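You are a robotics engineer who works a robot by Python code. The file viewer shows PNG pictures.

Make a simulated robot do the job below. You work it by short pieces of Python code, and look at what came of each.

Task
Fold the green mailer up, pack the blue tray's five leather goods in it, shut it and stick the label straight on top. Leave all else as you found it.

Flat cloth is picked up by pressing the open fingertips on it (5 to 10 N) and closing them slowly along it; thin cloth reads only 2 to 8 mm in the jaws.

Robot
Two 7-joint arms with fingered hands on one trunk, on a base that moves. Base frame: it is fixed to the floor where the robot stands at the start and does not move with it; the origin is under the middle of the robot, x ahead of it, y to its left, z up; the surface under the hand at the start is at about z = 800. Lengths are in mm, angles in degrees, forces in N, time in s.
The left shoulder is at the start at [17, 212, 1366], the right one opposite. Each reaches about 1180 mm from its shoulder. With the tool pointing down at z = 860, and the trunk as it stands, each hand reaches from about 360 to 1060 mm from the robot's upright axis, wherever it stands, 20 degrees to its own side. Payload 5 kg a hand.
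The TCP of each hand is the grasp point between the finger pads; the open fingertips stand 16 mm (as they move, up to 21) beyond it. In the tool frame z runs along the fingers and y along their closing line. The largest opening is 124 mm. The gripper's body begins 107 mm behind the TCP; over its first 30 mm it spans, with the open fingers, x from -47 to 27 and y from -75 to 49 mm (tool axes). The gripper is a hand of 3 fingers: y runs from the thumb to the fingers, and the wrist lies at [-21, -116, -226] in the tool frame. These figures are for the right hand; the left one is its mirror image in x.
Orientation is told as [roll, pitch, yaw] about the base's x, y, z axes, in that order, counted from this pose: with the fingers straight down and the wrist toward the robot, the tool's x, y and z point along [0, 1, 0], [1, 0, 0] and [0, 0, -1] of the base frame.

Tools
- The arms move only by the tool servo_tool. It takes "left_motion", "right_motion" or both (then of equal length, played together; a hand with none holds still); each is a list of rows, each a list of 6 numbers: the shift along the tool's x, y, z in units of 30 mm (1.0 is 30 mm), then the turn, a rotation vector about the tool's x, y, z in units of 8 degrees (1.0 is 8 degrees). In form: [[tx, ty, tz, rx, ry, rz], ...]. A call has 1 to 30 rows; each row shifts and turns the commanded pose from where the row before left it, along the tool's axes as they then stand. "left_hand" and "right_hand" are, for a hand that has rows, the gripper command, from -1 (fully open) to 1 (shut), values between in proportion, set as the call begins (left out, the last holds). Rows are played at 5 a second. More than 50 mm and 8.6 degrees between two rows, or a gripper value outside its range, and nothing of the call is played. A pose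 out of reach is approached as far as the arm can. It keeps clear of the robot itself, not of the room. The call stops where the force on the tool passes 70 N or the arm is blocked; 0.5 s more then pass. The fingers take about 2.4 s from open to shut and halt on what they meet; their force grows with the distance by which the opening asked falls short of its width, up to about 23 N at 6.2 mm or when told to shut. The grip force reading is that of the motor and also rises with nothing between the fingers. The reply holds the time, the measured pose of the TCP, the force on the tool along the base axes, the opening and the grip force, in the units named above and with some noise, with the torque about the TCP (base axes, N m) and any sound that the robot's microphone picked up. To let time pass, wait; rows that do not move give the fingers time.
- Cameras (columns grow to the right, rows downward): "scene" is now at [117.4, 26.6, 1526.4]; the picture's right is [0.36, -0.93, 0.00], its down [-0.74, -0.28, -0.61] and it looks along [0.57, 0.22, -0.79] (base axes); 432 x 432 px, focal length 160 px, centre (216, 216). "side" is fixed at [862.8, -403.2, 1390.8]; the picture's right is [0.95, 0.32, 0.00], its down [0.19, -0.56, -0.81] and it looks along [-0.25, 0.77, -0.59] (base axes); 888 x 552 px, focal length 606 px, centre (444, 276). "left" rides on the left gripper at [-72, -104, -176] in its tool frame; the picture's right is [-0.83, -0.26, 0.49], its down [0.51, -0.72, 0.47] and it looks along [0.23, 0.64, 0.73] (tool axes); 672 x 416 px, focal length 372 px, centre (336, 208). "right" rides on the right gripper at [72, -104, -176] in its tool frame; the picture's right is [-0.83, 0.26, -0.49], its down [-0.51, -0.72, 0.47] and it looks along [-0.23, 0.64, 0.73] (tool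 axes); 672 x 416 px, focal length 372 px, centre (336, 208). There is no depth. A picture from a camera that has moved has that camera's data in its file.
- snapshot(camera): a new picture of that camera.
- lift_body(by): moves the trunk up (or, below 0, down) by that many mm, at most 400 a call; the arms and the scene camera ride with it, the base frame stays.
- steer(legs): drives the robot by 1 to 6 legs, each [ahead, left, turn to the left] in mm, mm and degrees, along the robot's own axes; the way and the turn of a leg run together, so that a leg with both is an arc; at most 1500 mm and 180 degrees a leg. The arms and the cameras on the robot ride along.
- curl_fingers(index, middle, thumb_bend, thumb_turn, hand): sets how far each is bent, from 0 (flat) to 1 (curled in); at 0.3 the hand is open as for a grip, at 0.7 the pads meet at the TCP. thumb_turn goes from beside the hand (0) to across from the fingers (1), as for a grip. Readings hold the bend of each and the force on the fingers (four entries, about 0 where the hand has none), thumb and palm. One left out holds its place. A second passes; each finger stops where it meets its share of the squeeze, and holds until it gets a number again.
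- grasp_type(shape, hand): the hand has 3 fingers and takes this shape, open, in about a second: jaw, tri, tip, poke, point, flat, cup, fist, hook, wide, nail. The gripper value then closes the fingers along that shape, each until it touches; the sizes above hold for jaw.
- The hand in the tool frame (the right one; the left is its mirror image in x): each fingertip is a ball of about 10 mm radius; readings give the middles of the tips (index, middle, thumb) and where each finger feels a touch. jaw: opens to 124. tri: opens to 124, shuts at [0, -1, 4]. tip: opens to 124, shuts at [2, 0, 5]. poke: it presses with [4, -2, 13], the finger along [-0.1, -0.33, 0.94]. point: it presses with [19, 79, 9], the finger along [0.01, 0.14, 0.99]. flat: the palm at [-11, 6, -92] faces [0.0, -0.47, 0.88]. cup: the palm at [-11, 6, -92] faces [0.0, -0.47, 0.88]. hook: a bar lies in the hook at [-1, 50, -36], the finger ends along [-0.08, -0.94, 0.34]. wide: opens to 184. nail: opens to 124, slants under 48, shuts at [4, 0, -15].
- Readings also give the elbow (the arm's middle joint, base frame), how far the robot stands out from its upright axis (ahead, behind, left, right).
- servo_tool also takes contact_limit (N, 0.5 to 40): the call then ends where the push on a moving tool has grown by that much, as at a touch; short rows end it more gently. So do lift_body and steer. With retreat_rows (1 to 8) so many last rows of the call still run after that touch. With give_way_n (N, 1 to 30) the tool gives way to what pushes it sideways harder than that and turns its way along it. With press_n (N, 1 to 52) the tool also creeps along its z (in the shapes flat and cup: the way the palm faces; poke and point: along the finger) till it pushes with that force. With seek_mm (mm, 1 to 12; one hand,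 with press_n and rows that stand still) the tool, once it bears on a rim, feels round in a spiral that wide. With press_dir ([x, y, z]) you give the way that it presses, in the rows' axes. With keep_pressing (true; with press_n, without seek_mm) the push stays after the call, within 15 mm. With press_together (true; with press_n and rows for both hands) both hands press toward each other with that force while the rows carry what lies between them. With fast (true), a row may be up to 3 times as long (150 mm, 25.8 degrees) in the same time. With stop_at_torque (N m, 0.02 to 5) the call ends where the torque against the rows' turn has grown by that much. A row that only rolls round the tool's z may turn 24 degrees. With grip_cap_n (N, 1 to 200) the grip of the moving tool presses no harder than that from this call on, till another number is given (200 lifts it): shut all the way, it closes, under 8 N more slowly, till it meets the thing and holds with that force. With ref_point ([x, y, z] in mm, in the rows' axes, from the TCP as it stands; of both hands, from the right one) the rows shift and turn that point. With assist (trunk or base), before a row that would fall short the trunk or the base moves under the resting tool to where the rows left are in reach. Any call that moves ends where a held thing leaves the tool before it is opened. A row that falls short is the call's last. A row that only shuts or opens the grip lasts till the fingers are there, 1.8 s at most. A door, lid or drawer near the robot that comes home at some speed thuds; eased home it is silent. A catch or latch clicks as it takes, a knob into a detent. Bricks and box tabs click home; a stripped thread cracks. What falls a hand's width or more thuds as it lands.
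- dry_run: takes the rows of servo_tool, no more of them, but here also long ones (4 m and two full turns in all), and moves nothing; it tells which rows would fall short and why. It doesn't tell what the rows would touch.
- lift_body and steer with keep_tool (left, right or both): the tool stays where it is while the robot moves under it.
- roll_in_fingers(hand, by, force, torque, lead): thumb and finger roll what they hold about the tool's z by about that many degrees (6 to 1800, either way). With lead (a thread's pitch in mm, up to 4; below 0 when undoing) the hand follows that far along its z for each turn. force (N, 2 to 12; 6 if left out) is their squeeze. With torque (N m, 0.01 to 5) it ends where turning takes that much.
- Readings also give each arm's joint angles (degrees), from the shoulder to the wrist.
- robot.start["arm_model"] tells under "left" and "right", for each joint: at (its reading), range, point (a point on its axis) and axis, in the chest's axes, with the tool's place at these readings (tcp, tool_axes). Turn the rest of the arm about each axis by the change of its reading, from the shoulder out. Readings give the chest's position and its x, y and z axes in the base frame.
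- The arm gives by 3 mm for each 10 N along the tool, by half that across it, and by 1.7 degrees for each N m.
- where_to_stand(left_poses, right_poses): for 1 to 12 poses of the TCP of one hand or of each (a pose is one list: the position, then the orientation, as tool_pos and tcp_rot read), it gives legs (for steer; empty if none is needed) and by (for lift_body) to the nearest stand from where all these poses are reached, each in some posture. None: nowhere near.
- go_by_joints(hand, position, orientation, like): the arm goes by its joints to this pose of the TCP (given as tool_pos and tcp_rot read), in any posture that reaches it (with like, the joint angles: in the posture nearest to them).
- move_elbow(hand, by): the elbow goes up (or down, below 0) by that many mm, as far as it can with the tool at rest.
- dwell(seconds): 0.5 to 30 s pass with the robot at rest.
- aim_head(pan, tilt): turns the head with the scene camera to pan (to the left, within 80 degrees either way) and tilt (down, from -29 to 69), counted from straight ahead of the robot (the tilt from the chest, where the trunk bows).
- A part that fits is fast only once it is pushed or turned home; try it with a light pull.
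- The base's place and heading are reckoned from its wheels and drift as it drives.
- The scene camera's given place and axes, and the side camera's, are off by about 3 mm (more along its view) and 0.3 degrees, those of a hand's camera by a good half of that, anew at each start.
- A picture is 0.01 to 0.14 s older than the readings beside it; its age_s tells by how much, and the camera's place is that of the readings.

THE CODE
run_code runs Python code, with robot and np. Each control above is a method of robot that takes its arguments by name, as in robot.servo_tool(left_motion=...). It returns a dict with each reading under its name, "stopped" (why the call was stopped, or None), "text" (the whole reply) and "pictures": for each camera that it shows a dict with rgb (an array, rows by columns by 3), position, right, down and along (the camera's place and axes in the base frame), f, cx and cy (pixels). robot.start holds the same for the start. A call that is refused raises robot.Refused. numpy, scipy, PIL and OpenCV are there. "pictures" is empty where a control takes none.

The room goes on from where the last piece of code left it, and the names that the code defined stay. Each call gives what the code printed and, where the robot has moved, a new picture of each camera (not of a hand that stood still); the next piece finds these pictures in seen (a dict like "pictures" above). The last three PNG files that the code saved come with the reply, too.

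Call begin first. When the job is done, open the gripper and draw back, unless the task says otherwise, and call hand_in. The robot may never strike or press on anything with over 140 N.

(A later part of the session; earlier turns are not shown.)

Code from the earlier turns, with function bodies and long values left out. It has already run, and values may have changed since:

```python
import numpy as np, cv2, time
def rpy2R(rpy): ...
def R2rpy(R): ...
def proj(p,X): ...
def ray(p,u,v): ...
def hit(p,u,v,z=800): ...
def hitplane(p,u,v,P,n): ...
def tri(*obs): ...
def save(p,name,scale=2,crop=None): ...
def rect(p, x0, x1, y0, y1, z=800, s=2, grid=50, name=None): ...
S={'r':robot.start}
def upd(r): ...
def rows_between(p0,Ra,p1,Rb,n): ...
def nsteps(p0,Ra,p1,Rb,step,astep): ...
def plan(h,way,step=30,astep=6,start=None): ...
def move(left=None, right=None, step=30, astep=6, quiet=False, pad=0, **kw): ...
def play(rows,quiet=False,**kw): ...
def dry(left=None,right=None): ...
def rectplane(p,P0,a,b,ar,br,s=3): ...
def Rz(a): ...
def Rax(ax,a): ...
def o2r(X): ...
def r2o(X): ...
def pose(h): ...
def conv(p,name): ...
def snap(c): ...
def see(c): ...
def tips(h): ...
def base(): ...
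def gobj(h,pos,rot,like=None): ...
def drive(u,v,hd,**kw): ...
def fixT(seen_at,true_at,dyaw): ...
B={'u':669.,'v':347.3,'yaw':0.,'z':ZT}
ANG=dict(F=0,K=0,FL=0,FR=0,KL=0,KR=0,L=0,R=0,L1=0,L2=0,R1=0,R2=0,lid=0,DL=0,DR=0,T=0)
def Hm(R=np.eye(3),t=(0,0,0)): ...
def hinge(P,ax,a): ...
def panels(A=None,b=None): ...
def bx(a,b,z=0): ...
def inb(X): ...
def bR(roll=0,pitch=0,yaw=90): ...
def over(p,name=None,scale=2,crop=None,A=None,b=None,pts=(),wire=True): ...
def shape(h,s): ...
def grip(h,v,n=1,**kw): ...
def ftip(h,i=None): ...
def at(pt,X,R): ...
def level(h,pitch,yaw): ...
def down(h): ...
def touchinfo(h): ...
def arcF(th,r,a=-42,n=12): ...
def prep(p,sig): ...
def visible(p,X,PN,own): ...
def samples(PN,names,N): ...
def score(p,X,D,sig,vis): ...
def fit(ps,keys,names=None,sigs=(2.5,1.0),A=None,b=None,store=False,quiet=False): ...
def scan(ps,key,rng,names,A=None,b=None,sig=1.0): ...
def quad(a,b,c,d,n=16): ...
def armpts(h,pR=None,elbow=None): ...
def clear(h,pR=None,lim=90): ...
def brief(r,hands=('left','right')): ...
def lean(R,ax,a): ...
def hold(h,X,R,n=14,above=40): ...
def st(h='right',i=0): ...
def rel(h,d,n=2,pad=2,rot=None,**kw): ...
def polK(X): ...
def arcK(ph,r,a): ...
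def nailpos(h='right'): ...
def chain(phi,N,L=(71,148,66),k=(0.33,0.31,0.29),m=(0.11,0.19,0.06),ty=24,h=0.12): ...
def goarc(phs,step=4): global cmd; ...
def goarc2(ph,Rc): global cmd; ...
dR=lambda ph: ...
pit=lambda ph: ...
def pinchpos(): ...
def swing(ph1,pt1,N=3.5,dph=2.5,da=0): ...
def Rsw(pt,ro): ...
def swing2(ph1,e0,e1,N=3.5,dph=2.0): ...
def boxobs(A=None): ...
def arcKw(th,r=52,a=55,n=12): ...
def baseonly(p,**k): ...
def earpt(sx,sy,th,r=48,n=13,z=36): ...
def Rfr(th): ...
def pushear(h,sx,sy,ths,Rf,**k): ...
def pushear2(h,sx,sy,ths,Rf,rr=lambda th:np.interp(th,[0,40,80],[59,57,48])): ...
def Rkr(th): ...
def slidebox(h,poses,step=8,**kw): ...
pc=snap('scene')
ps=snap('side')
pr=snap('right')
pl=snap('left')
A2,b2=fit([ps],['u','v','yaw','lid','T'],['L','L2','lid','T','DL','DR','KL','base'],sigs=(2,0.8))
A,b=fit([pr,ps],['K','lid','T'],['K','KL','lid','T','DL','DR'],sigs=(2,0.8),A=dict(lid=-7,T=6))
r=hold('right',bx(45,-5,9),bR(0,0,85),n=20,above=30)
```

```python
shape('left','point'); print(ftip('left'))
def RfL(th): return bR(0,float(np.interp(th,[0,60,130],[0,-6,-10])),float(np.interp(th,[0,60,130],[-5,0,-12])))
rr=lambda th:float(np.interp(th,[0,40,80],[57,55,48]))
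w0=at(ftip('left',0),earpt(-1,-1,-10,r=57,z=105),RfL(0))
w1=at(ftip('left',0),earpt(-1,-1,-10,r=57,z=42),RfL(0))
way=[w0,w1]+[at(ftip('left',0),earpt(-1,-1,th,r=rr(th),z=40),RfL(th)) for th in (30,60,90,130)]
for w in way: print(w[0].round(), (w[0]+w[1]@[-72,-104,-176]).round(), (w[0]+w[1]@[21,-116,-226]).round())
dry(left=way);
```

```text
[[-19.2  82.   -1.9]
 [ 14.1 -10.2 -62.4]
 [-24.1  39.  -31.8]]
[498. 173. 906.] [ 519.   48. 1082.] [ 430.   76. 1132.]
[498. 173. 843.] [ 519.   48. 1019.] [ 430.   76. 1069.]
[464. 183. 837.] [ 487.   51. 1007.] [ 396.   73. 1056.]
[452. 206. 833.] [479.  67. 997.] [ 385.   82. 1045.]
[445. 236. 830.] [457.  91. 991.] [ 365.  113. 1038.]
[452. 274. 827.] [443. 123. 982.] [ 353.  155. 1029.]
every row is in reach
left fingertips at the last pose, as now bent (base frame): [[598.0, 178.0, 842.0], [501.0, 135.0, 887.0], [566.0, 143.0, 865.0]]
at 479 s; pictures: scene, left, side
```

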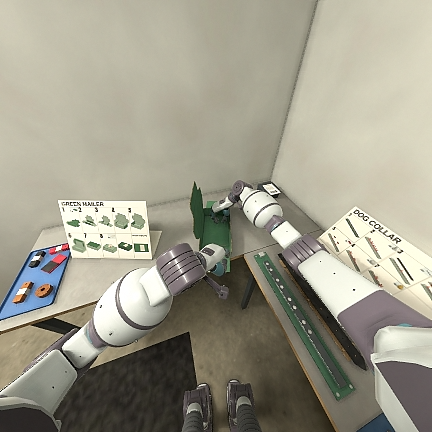

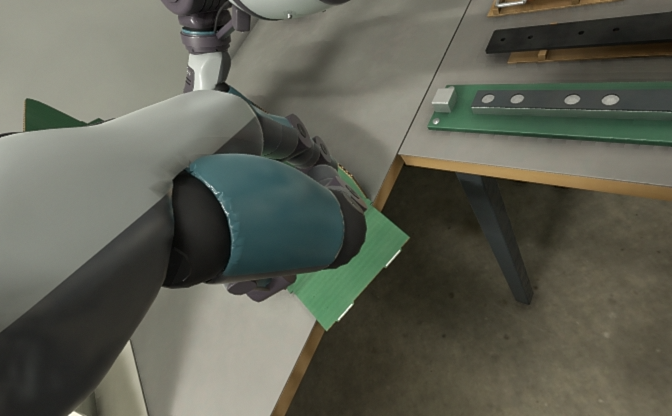

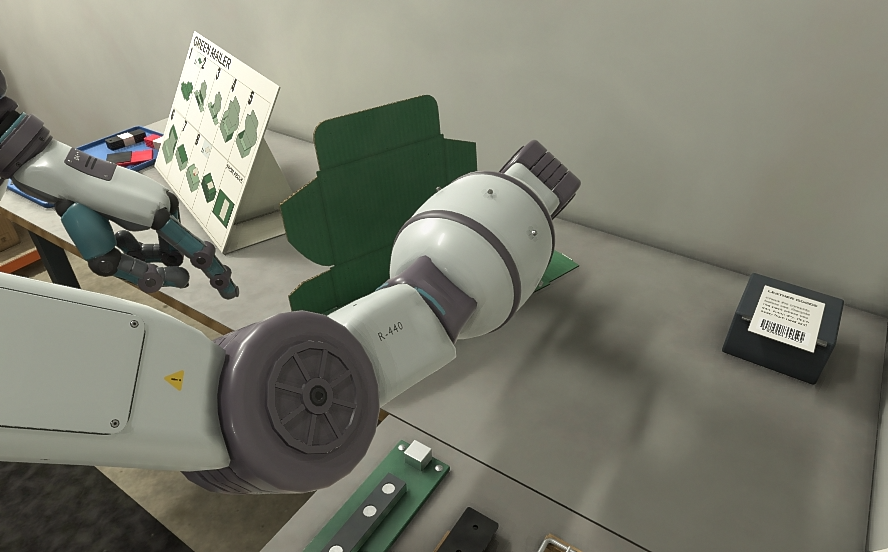

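```python
move(left=w0,quiet=True); r=move(left=w1,step=10,contact_limit=4); st('left')
if not r['stopped']:
    r=pushear2('left',-1,-1,[0,15,30,45,60,75,90],RfL,rr=rr); brief(r)
pr=snap('right'); pl=snap('left'); pc=snap('scene')
over(pr,'a.png',1.5,A=dict(FL=90)); over(pl,'b.png',1.5,A=dict(FL=90)); over(pc,'c.png',6,crop=(160,160,280,300),A=dict(FL=90))
```

```text
t=483.9 stopped=None
  left: pos=[496.8, 175.5, 841.3] rot=[0.0, -0.1, 65.1] F=[0.9, -0.2, -0.5] gap=0.1 ff=[0.0, 0.0, 0.0, 0.0, 0.1, 0.0] J=[30, 16, -55, 116, -2, -88, 48] elb=[19, -26, 930]
   near left ['knuck-box:61']
[-171.2  -96.9   39.1] [ 0.9 -0.2 -0.5] [0.0, 0.0, 0.0, 0.0, 0.1, 0.0] None None
[-130.   -26.5   34.5] [-0.2 -0.8 -0.3] [0.6, 0.1, 0.0, 0.1, 0.0, 0.1] [5.4 8.3 7.8] None
t=488.8 stopped=None
  left: pos=[445.0, 238.7, 826.4] rot=[-0.0, -7.7, 65.2] F=[-0.2, -0.8, -0.3] gap=118.9 ff=[0.6, 0.1, 0.0, 0.1, 0.0, 0.1] J=[29, 24, -52, 116, -3, -76, 48] elb=[-41, -20, 943]
  right: pos=[553.0, 475.0, 817.6] rot=[0.1, -0.1, 155.1] F=[2.3, -0.2, 20.2] gap=15.9 ff=[4.8, 3.0, 0.1, 0.1, 12.3, 0.1] J=[58, 16, -37, 54, 70, -73, -66] elb=[679, 4, 1072]
   near left ['knuck-box:63']
   near right ['knuck-box:48']
at 489 s; pictures: scene, left, side, a.png, b.png, c.png
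```

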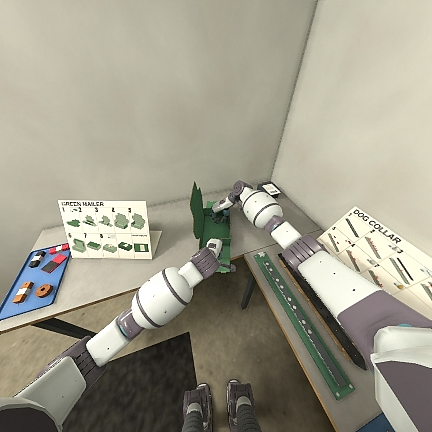

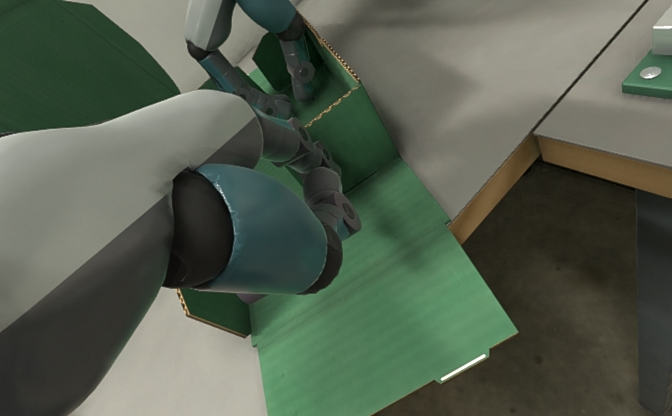

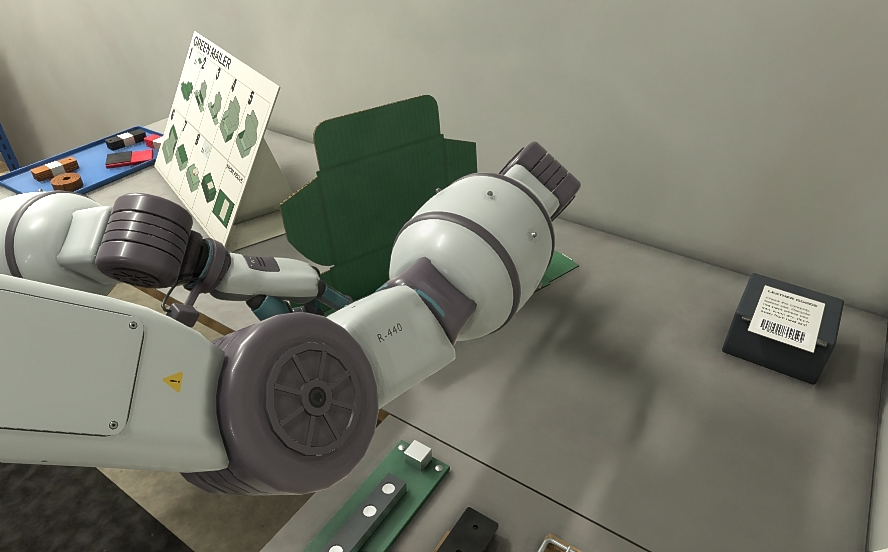

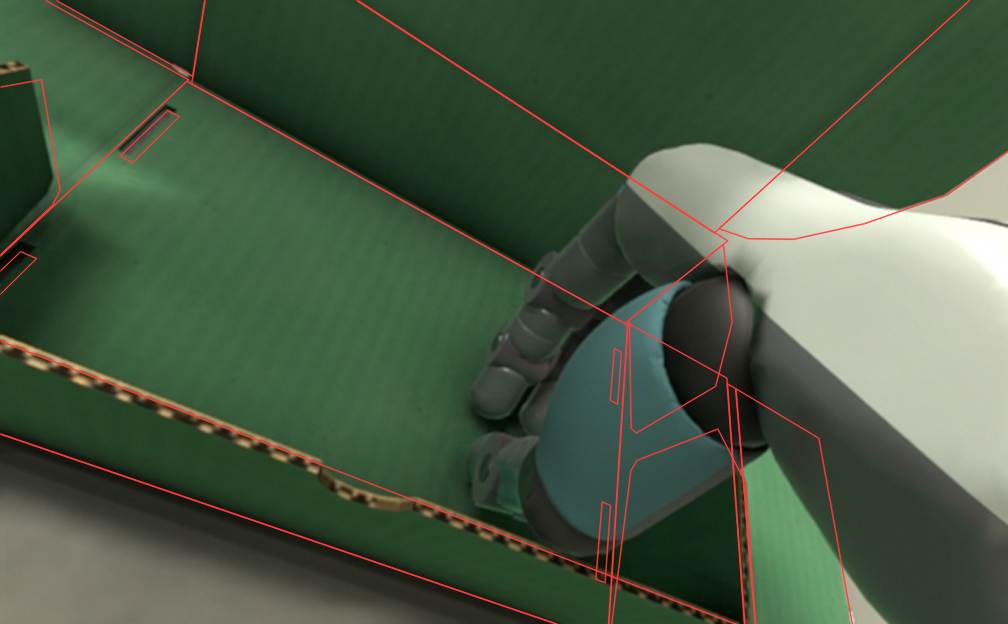

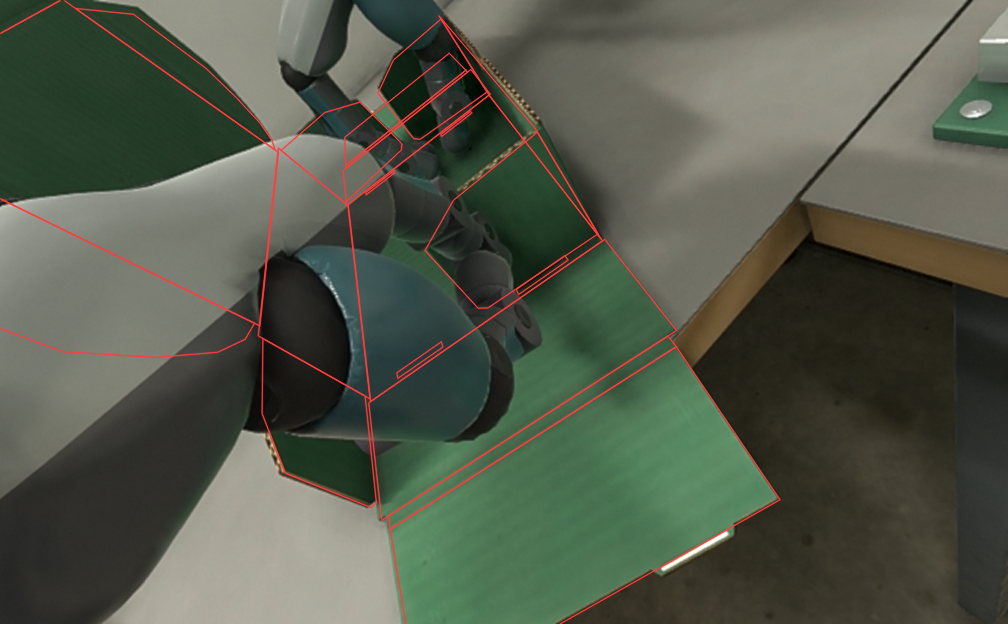

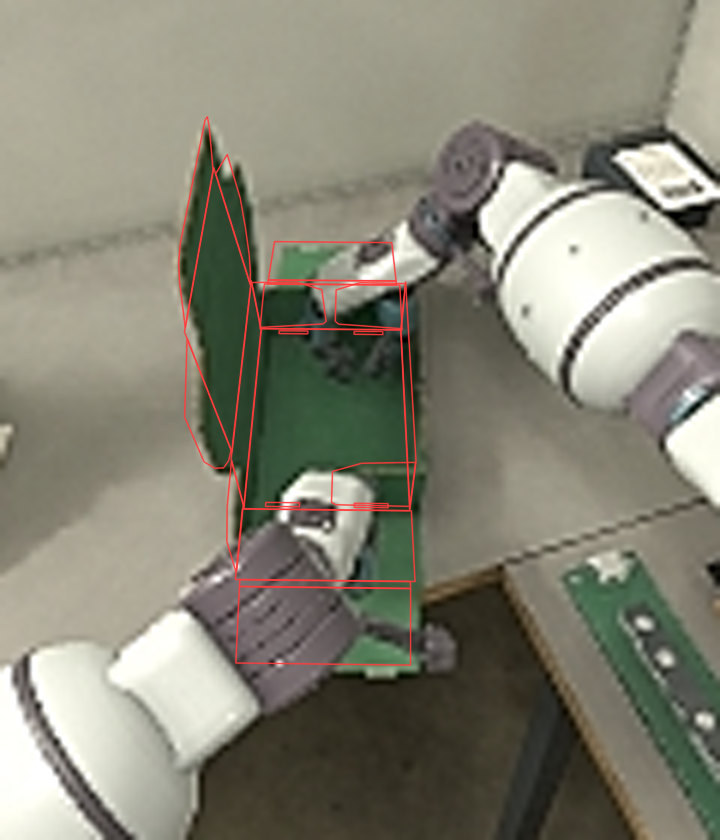

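```python
r=pushear2('left',-1,-1,[105,118,130],RfL,rr=rr)
pr=snap('right'); 
scan([pr],'FL',(100,140,1),['FL'])
over(pr,'a.png',1.5,A=dict(FL=125))
r=pushear2('left',-1,-1,[110,90,68],RfL,rr=rr); brief(r)
pr=snap('right'); pl=snap('left')
th=scan([pl],'FL',(70,110,1),['FL'])
over(pr,'b.png',1.5,A=dict(FL=th)); over(pl,'c.png',1.5,A=dict(FL=th))
```

```text
[-94.2 -29.3  34.2] [-0.6 -0.5  0.2] [1.0, 0.0, 0.0, 0.0, 0.1, 0.0] [-5.6  6.9  8.5] None
scan FL [(125.0, np.float64(25.2)), (129.0, np.float64(18.0)), (103.0, np.float64(9.8))]
[-147.5  -35.5   38.4] [ 0.1 -0.1 -0. ] [0.1, 0.1, 0.0, 0.0, 0.1, 0.0] None None
t=494.5 stopped=None
  left: pos=[452.9, 216.1, 832.5] rot=[-0.1, -6.6, 68.9] F=[0.1, -0.1, -0.0] gap=119.0 ff=[0.1, 0.1, 0.0, 0.0, 0.1, 0.0] J=[28, 21, -53, 117, -6, -81, 51] elb=[-28, -31, 934]
  right: pos=[553.0, 475.1, 817.6] rot=[0.1, -0.1, 155.1] F=[1.6, -0.5, 20.5] gap=15.9 ff=[5.1, 3.0, 0.0, 0.0, 12.4, 0.0] J=[58, 16, -37, 54, 70, -73, -66] elb=[679, 5, 1068]
   near left ['knuck-box:70']
   near right ['knuck-box:48']
scan FL [(90.0, np.float64(31.6)), (103.0, np.float64(27.1)), (76.0, np.float64(22.2))]
at 495 s; pictures: scene, left, side, a.png, b.png, c.png
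```

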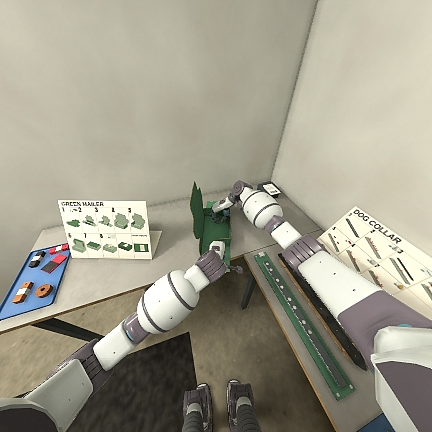

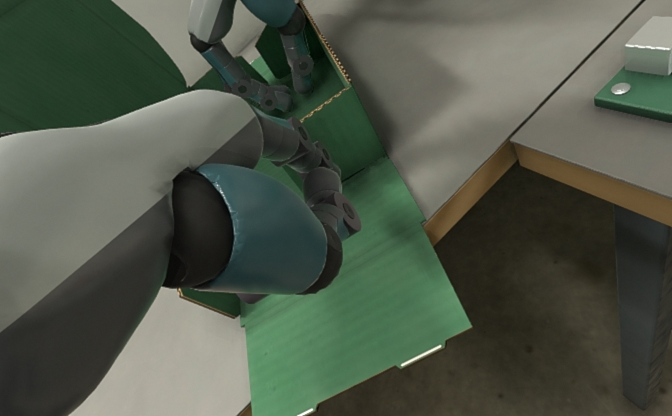

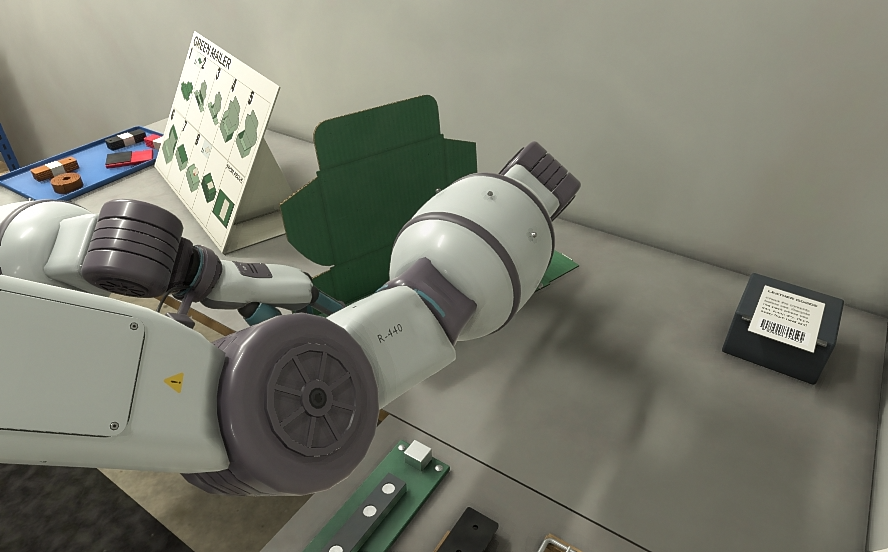

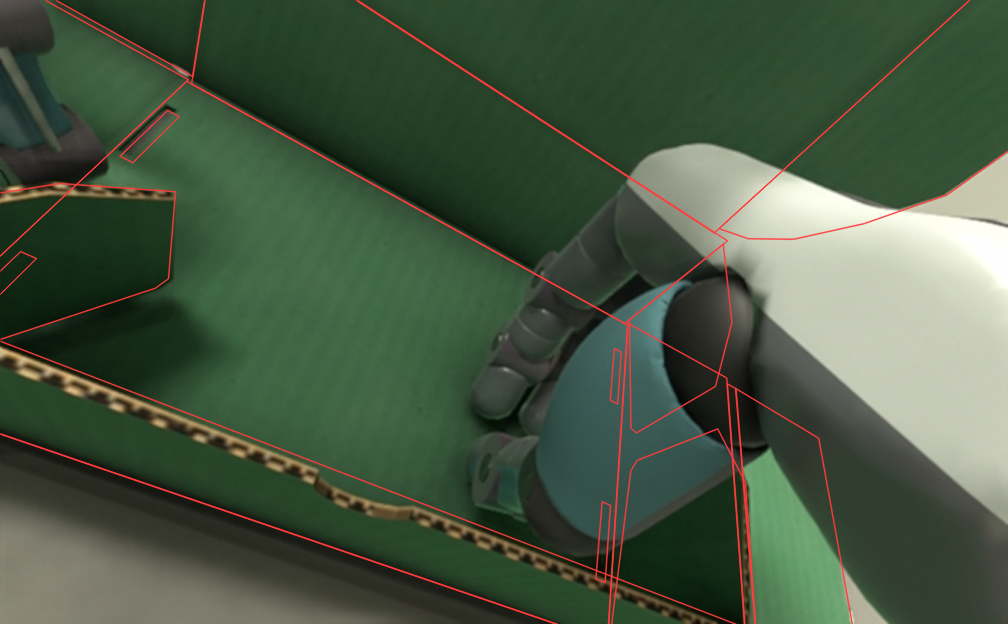

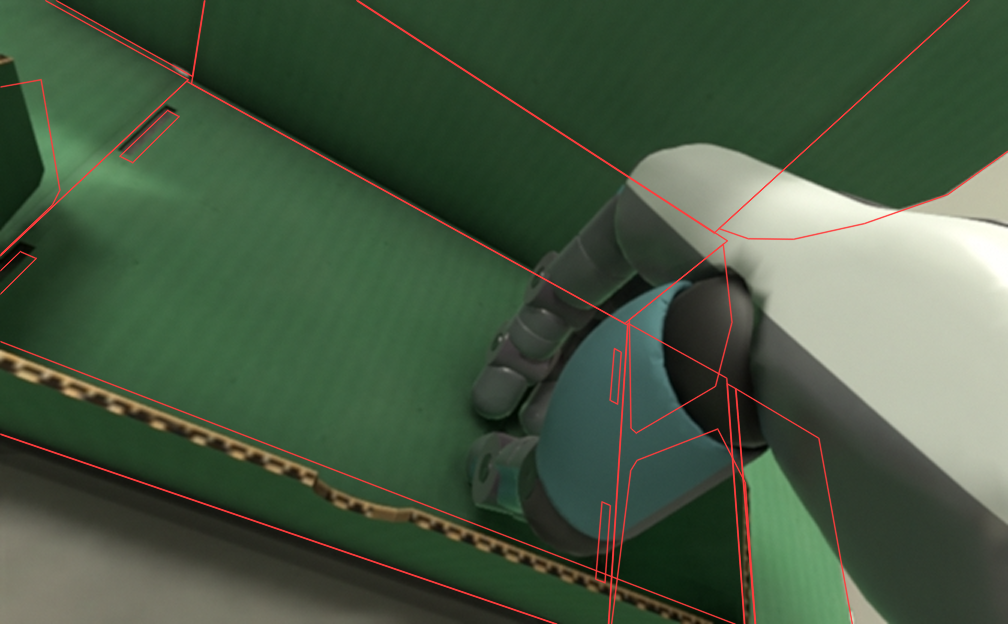

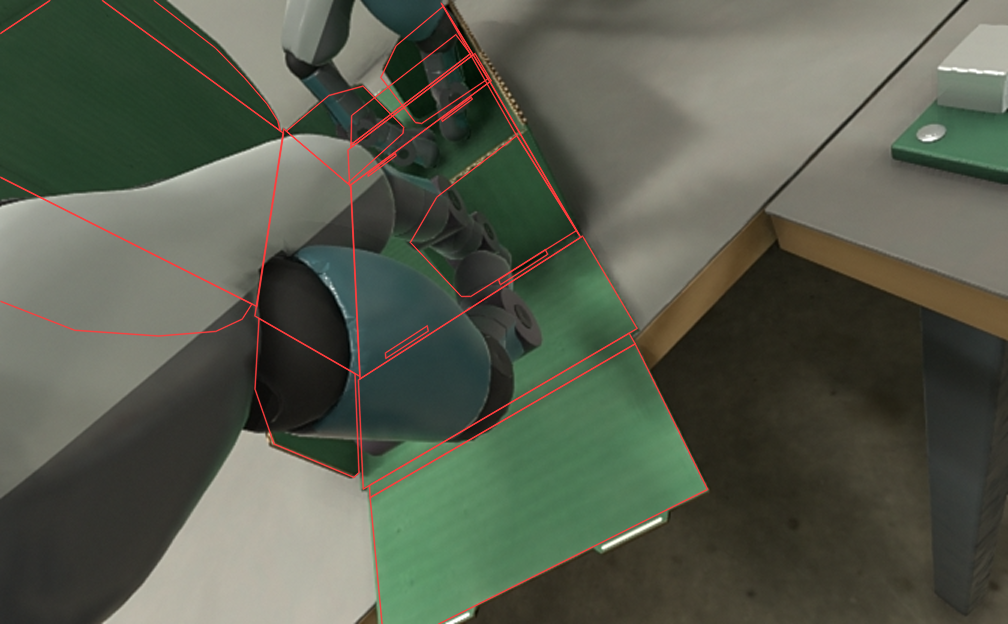

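```python
ANG.update(FL=89,F=87); boxobs()
def RbL(th): return bR(0,float(np.interp(th,[0,60,130],[3,-2,-6])),float(np.interp(th,[0,60,130],[5,15,18])))
rb=lambda th:float(np.interp(th,[0,40,80],[59,57,48]))
T0=ftip('left',0)
way=[at(T0,bx(-215,-10,50),bR(0,0,2)),at(T0,bx(-215,108,48),RbL(0)),at(T0,bx(-178,108,42),RbL(0))]
r=play({'left':plan('left',way,step=15)+[[0]*6]},contact_limit=4,quiet=True); st('left'); brief(r,('left',))
pl=snap('left'); over(pl,'a.png',1.5)
if not r['stopped']:
    r=pushear2('left',-1,1,[-5,10,25,40,55,70,85,100,115,130],RbL,rr=rb); brief(r)
    pr=snap('right'); scan([pr],'KL',(100,140,1),['KL']); over(pr,'b.png',1.5,A=dict(KL=125))
```

```text
[-177.3  109.1   38.9] [1.  0.6 0.3] [0.0, 0.1, 0.0, 0.1, 0.0, 0.0] None None
t=504.0 stopped=None
  left: pos=[313.8, 232.4, 846.0] rot=[-0.1, 3.1, 75.0] F=[1.0, 0.6, 0.3] gap=119.0 ff=[0.0, 0.1, 0.0, 0.1, 0.0, 0.0] J=[24, 32, -42, 124, 9, -87, 50] elb=[-123, -36, 966]
   near left ['knuck-box:28']
[-94.4  30.2  38.7] [ 0.6 -0.5  0.2] [0.9, 0.0, 0.1, 0.0, 0.0, 0.1] [3.9 8.5 7.7] None
t=511.9 stopped=None
  left: pos=[433.0, 276.0, 833.3] rot=[-0.3, -5.7, 88.0] F=[0.6, -0.5, 0.2] gap=118.9 ff=[0.9, 0.0, 0.1, 0.0, 0.0, 0.1] J=[30, 17, -49, 111, -12, -90, 61] elb=[12, -23, 931]
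  right: pos=[552.9, 475.1, 817.6] rot=[0.1, -0.1, 155.1] F=[1.6, -0.2, 20.1] gap=15.9 ff=[5.0, 2.6, 0.0, 0.0, 12.4, 0.0] J=[58, 15, -37, 54, 70, -73, -66] elb=[680, 5, 1069]
   near left ['knuck-box:29']
   near right ['knuck-box:48']
scan KL [(128.0, np.float64(37.1)), (136.0, np.float64(16.1)), (139.0, np.float64(16.0))]
at 512 s; pictures: scene, left, side, a.png, b.png
```

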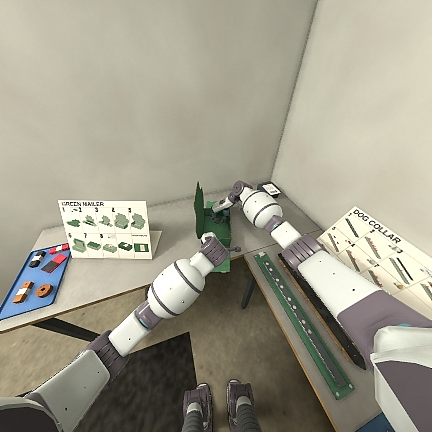

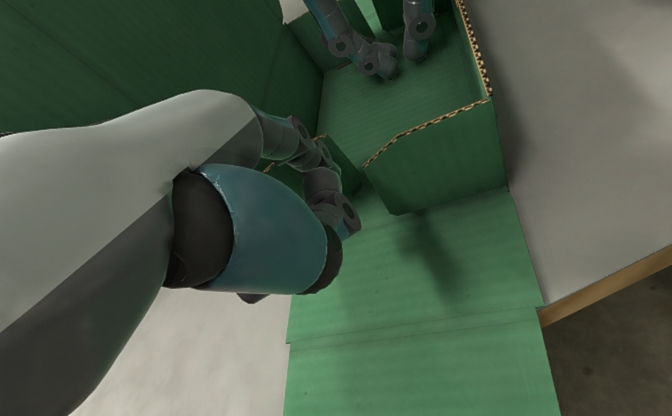

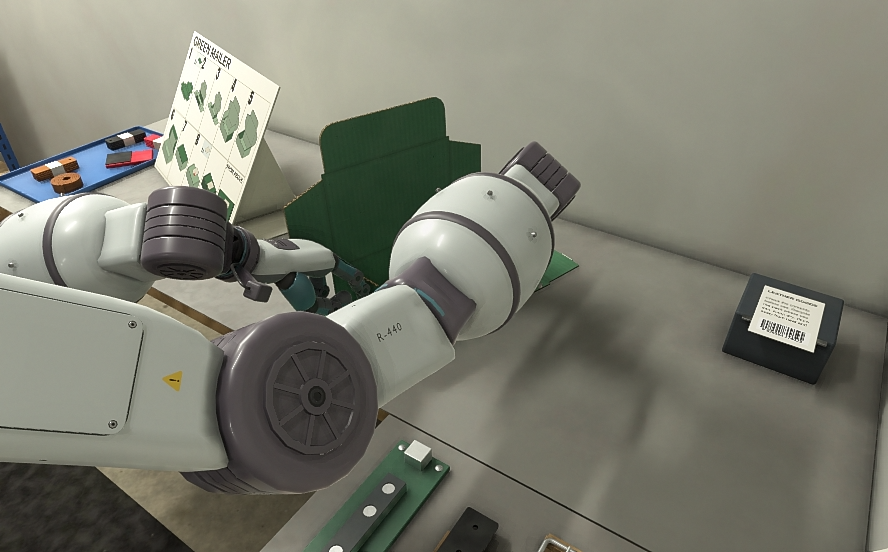

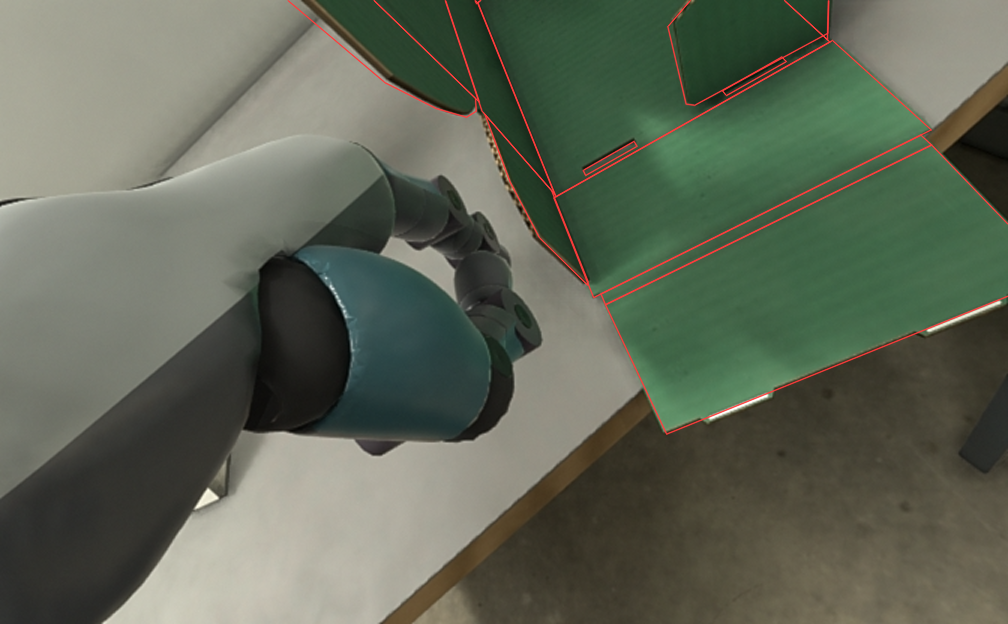

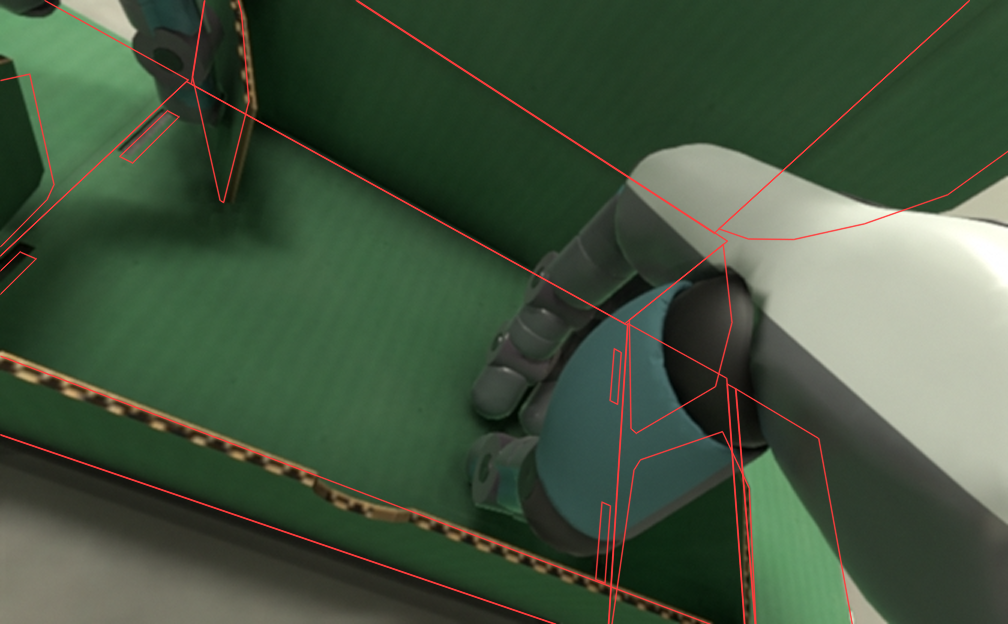

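```python
r=pushear2('left',-1,1,[110,90,70],RbL,rr=rb)
r=move(left=at(T0,bx(-200,85,70),bR(0,0,8)),step=15,pad=1)
pr=snap('right'); pl=snap('left')
A,b=fit([pl],['u','v','yaw'],['base','L','L2','slotL1','slotL-1'],sigs=(1.5,0.8))
A,b=fit([pl],['F','K','FL','KL'],['F','K','FL','KL'],sigs=(2,0.8),A=dict(KL=90,K=88),b=b)
over(pr,'a.png',1.5,A=A,b=b); over(pl,'b.png',1.5,A=A,b=b)
```

```text
[-146.2   33.1   37.3] [-0.2  0.2 -0.1] [0.0, 0.1, 0.0, 0.0, 0.1, 0.0] None None
t=516.9 stopped=None
  left: pos=[332.7, 200.0, 872.3] rot=[-0.4, 0.4, 77.9] F=[-1.0, 0.4, 0.0] gap=118.9 ff=[0.1, 0.0, 0.0, 0.0, 0.0, 0.0] J=[24, 30, -44, 129, 2, -92, 53] elb=[-104, -52, 951]
   near left ['knuck-box:50']
fit ['left'] {'u': 515.2, 'v': 430.1, 'yaw': 69.8} 196
fit ['left'] {'F': 84.3, 'K': 84.9, 'FL': 89.2, 'KL': 89.1} 141
at 517 s; pictures: scene, left, side, a.png, b.png
```

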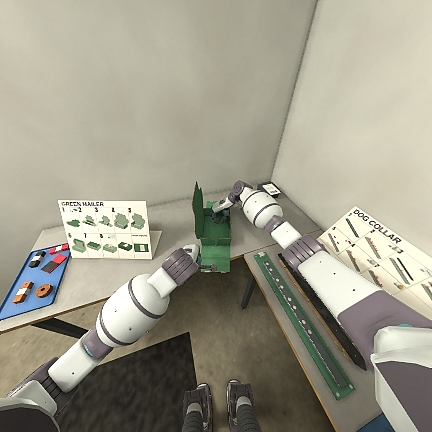

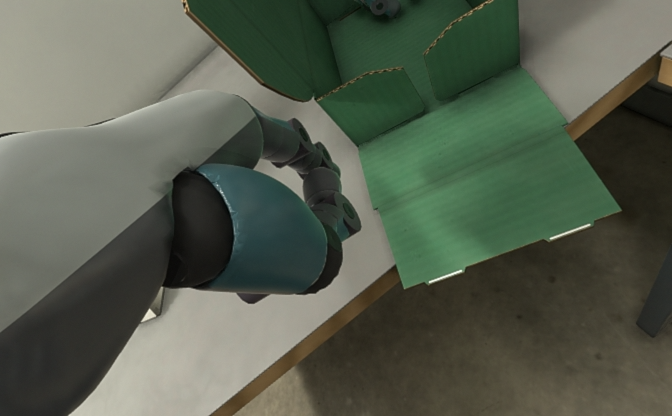

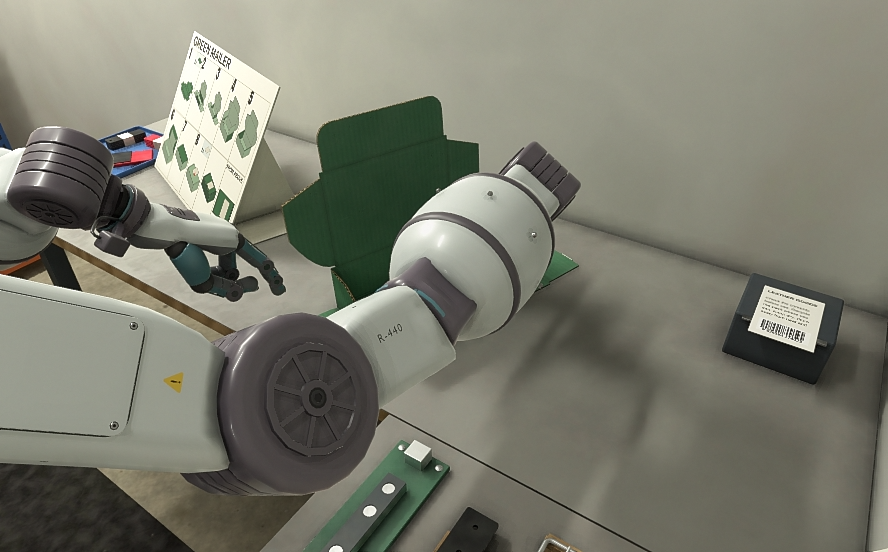

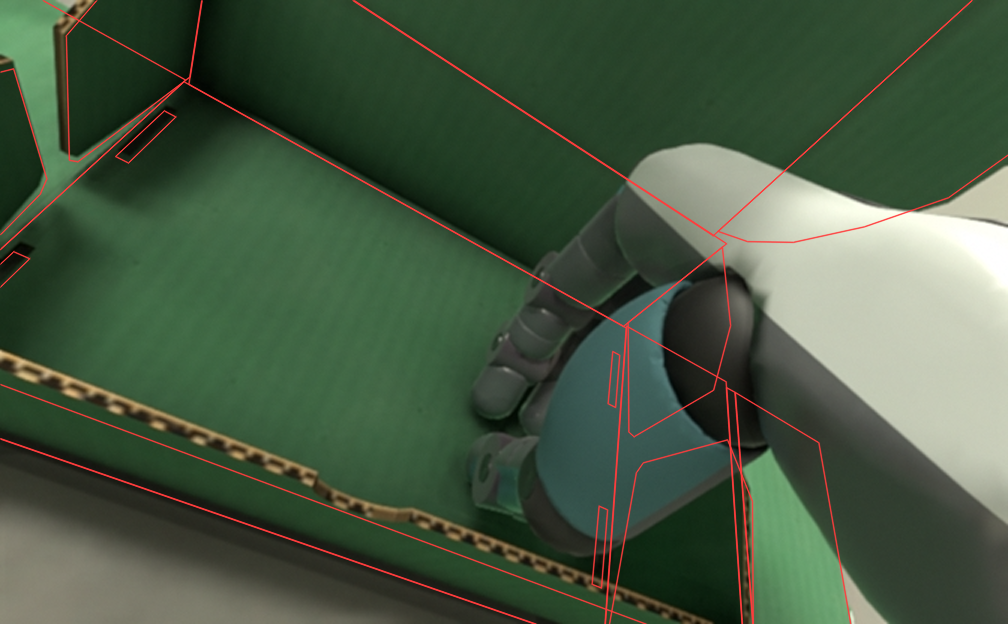

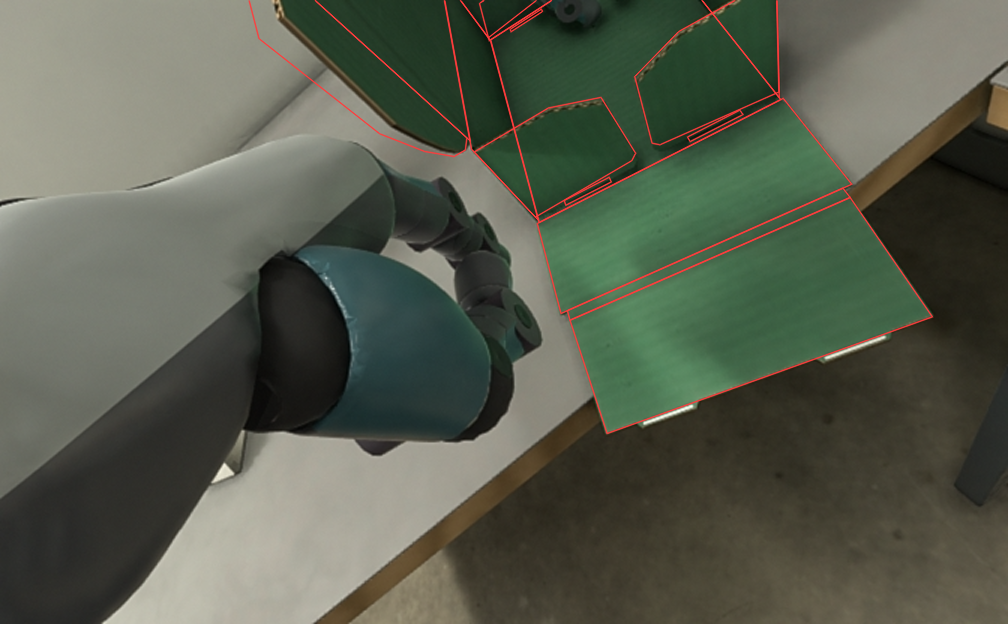

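```python
ANG.update(FL=88,KL=88,F=86.5,K=86.5,lid=-3); B.update(u=514.6,v=430.8,yaw=70.0); boxobs()
r=move(left=(bx(-390,10,70),bR(0,-20,0)),quiet=True)
shape('left','flat'); TF=ftip('left'); print(TF)
Rfl=bR(0,-32,0)
way=[at(TF[1],bx(-305,12,-28),Rfl),at(TF[1],bx(-247,12,-28),Rfl)]
dry(left=way+[at(TF[1],bx(-130,12,60),Rfl)])
r=play({'left':plan('left',way[:1],step=25)+[[0]*6]})
print(inb(tips('left')).round(1))
pl=snap('left'); over(pl,'a.png',1.5)
```

```text
[[-15.8 116.6 -27.6]
 [ 15.5 126.7 -20.1]
 [-53.   69.4 -59.9]]
every row is in reach
left fingertips at the last pose, as now bent (base frame): [[560.0, 144.0, 864.0], [543.0, 173.0, 863.0], [555.0, 76.0, 866.0]]
t=521.3 stopped=None
  left: pos=[381.4, 53.0, 689.3] rot=[-0.2, -32.3, 69.7] F=[-0.2, -0.3, -1.1] gap=118.9 ff=[0.0, 0.0, 0.1, 0.0, 0.1, 0.0] J=[5, 30, -67, 110, -66, -61, 91] elb=[-136, -198, 935]
[[-317.   -21.   -25.1]
 [-302.5   10.5  -23.6]
 [-374.3  -55.1  -27.5]]
at 521 s; pictures: scene, left, side, a.png
```

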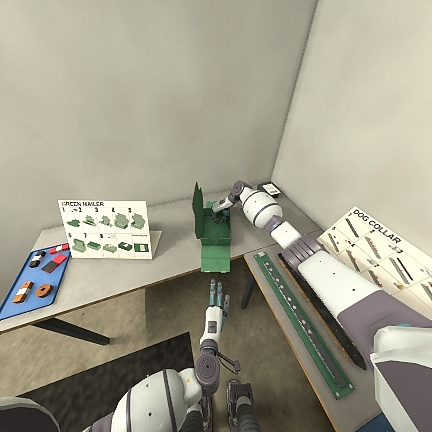

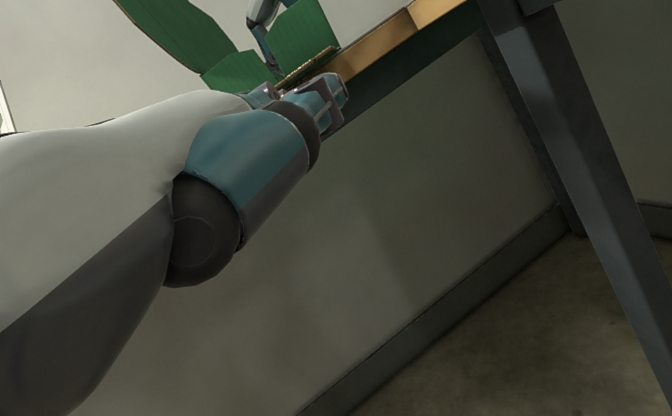

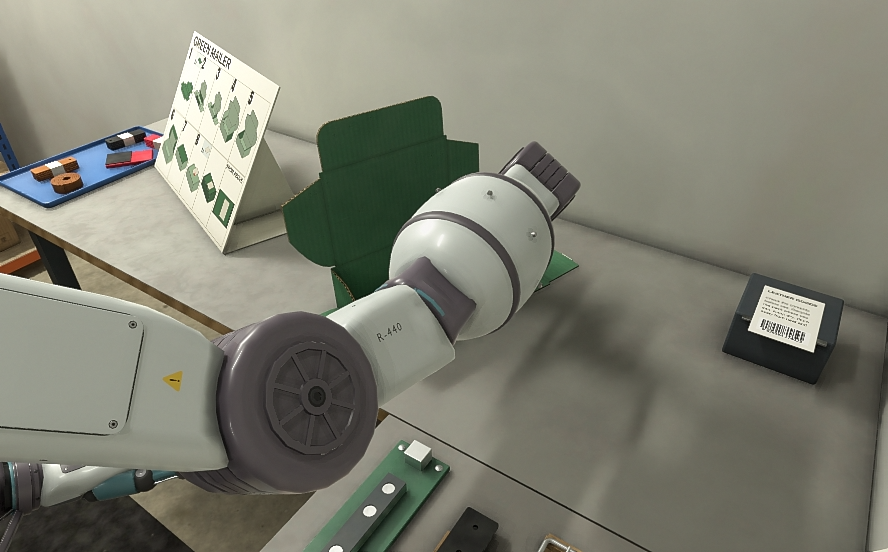

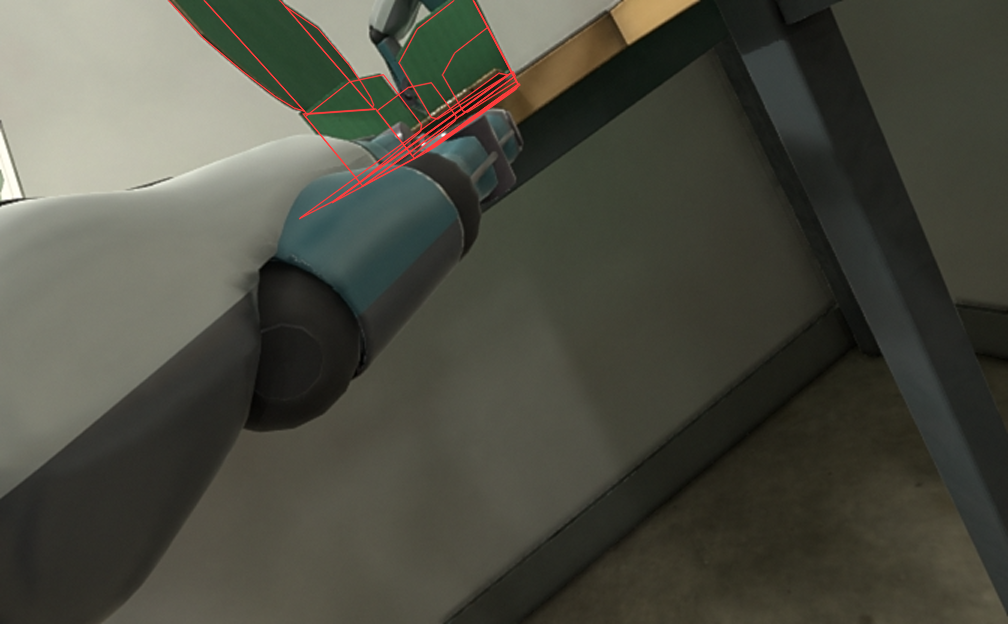

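```python
TF=ftip('left'); print(TF)
def sidept(th,r,n=12,b=12,s=-1):
    t=np.radians(th); return bx(s*(117.5+r*np.cos(t)+n*np.sin(t)),b,r*np.sin(t)-n*np.cos(t))
r=move(left=at(TF[1],bx(-245,12,-26),Rfl),step=8,contact_limit=4,quiet=True); st('left',1)
if not r['stopped']:
    way=[at(TF[1],X,Rfl) for X in (bx(-245,12,12),sidept(20,112),sidept(32,95),sidept(45,78))]
    r=play({'left':plan('left',way,step=6)+[[0]*6]*2},contact_limit=8); st('left',1)
pl=snap('left'); th=scan([pl],'L',(20,70,1),['L']); over(pl,'a.png',1.5,A=dict(L=th))
```

```text
[[-16.6 118.1 -30.1]
 [ 15.  131.  -23.8]
 [-51.1  68.5 -58.5]]
[-245.6   12.4  -23.3] [ 0.8 -0.3  0.6] [0.0, 0.0, 0.1, 0.1, 0.1, 0.0] None None
t=529.2 stopped=None
  left: pos=[422.7, 166.3, 758.3] rot=[0.0, -32.5, 70.1] F=[-1.4, -2.5, 0.8] gap=118.9 ff=[0.1, 4.9, 0.1, 0.0, 0.0, 0.0] J=[14, 28, -62, 113, -51, -60, 79] elb=[-100, -131, 924]
[-182.5   11.4   49.6] [-1.4 -2.5  0.8] [0.1, 4.9, 0.1, 0.0, 0.0, 0.0] [-4.5 11.2  0.9] None
scan L [(39.0, np.float64(60.6)), (52.0, np.float64(54.4)), (30.0, np.float64(53.8))]
at 529 s; pictures: scene, left, side, a.png
```

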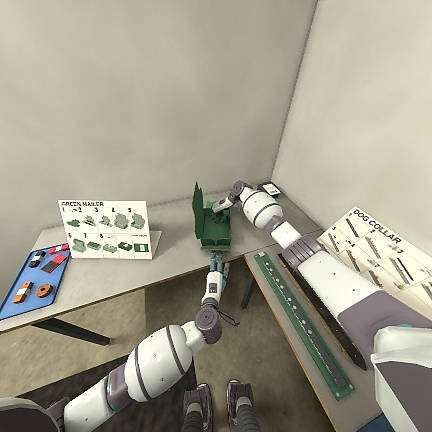

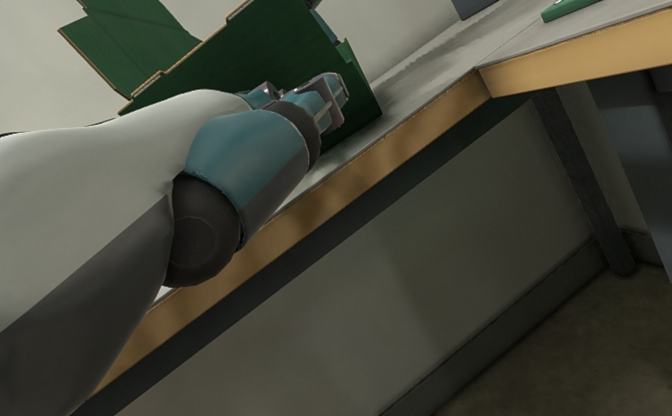

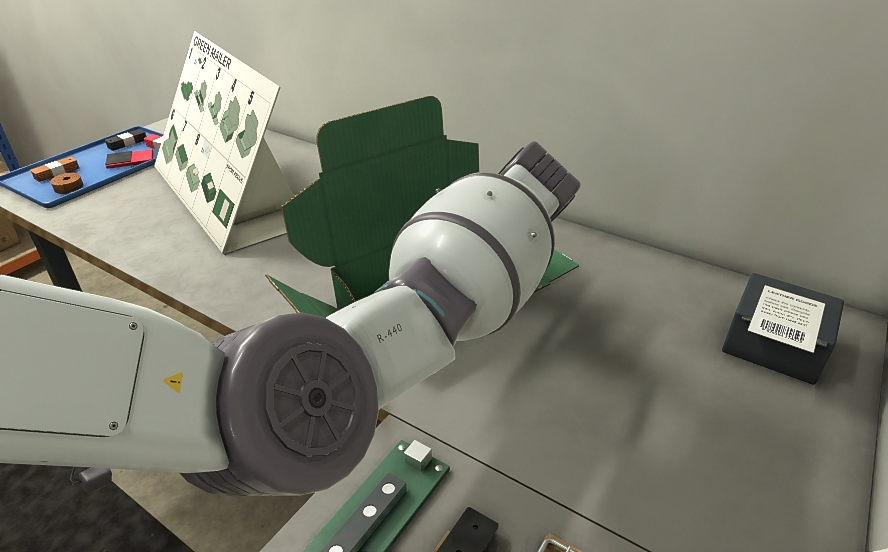

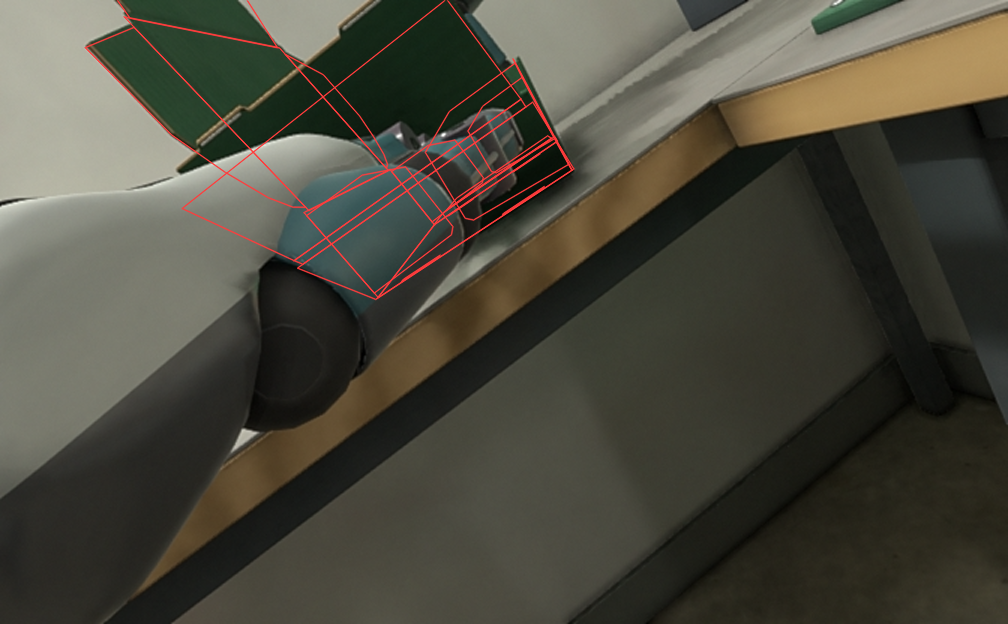

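```python
for th,r_ in ((58,66),(70,62),(80,60),(88,60)):
    r=move(left=at(TF[1],sidept(th,r_,n=14),Rfl),step=5,pad=3,contact_limit=8,quiet=True); st('left',1)
    if r['stopped']: break
pr=snap('right'); pl=snap('left'); ps=snap('side')
over(pr,'a.png',1.5,A=dict(L=88)); over(pl,'b.png',1.5,A=dict(L=88)); over(ps,'c.png',3,crop=(240,180,420,340),A=dict(L=88))
```

```text
[-167.9   12.5   61.4] [-1.2 -4.9  6.5] [0.0, 10.2, 0.0, 0.0, 0.0, 0.1] [-3.3 10.7  0.5] None
[-152.6   11.    65.3] [-1.9 -5.6 13.7] [0.0, 16.4, 0.0, 0.0, 0.1, 0.0] [ 0.1 11.6  0.9] None
[-144.9   12.    69.9] [-3.  -5.4 22.3] [0.0, 23.9, 0.0, 0.0, 0.1, 0.0] [ 0.  11.4  0.9] None
[-133.6   11.4   71. ] [-2.2 -2.8 29.2] [0.0, 28.1, 0.0, 0.0, 0.1, 0.0] [-1.2 11.3  0.4] None
at 536 s; pictures: scene, left, side, a.png, b.png, c.png
```

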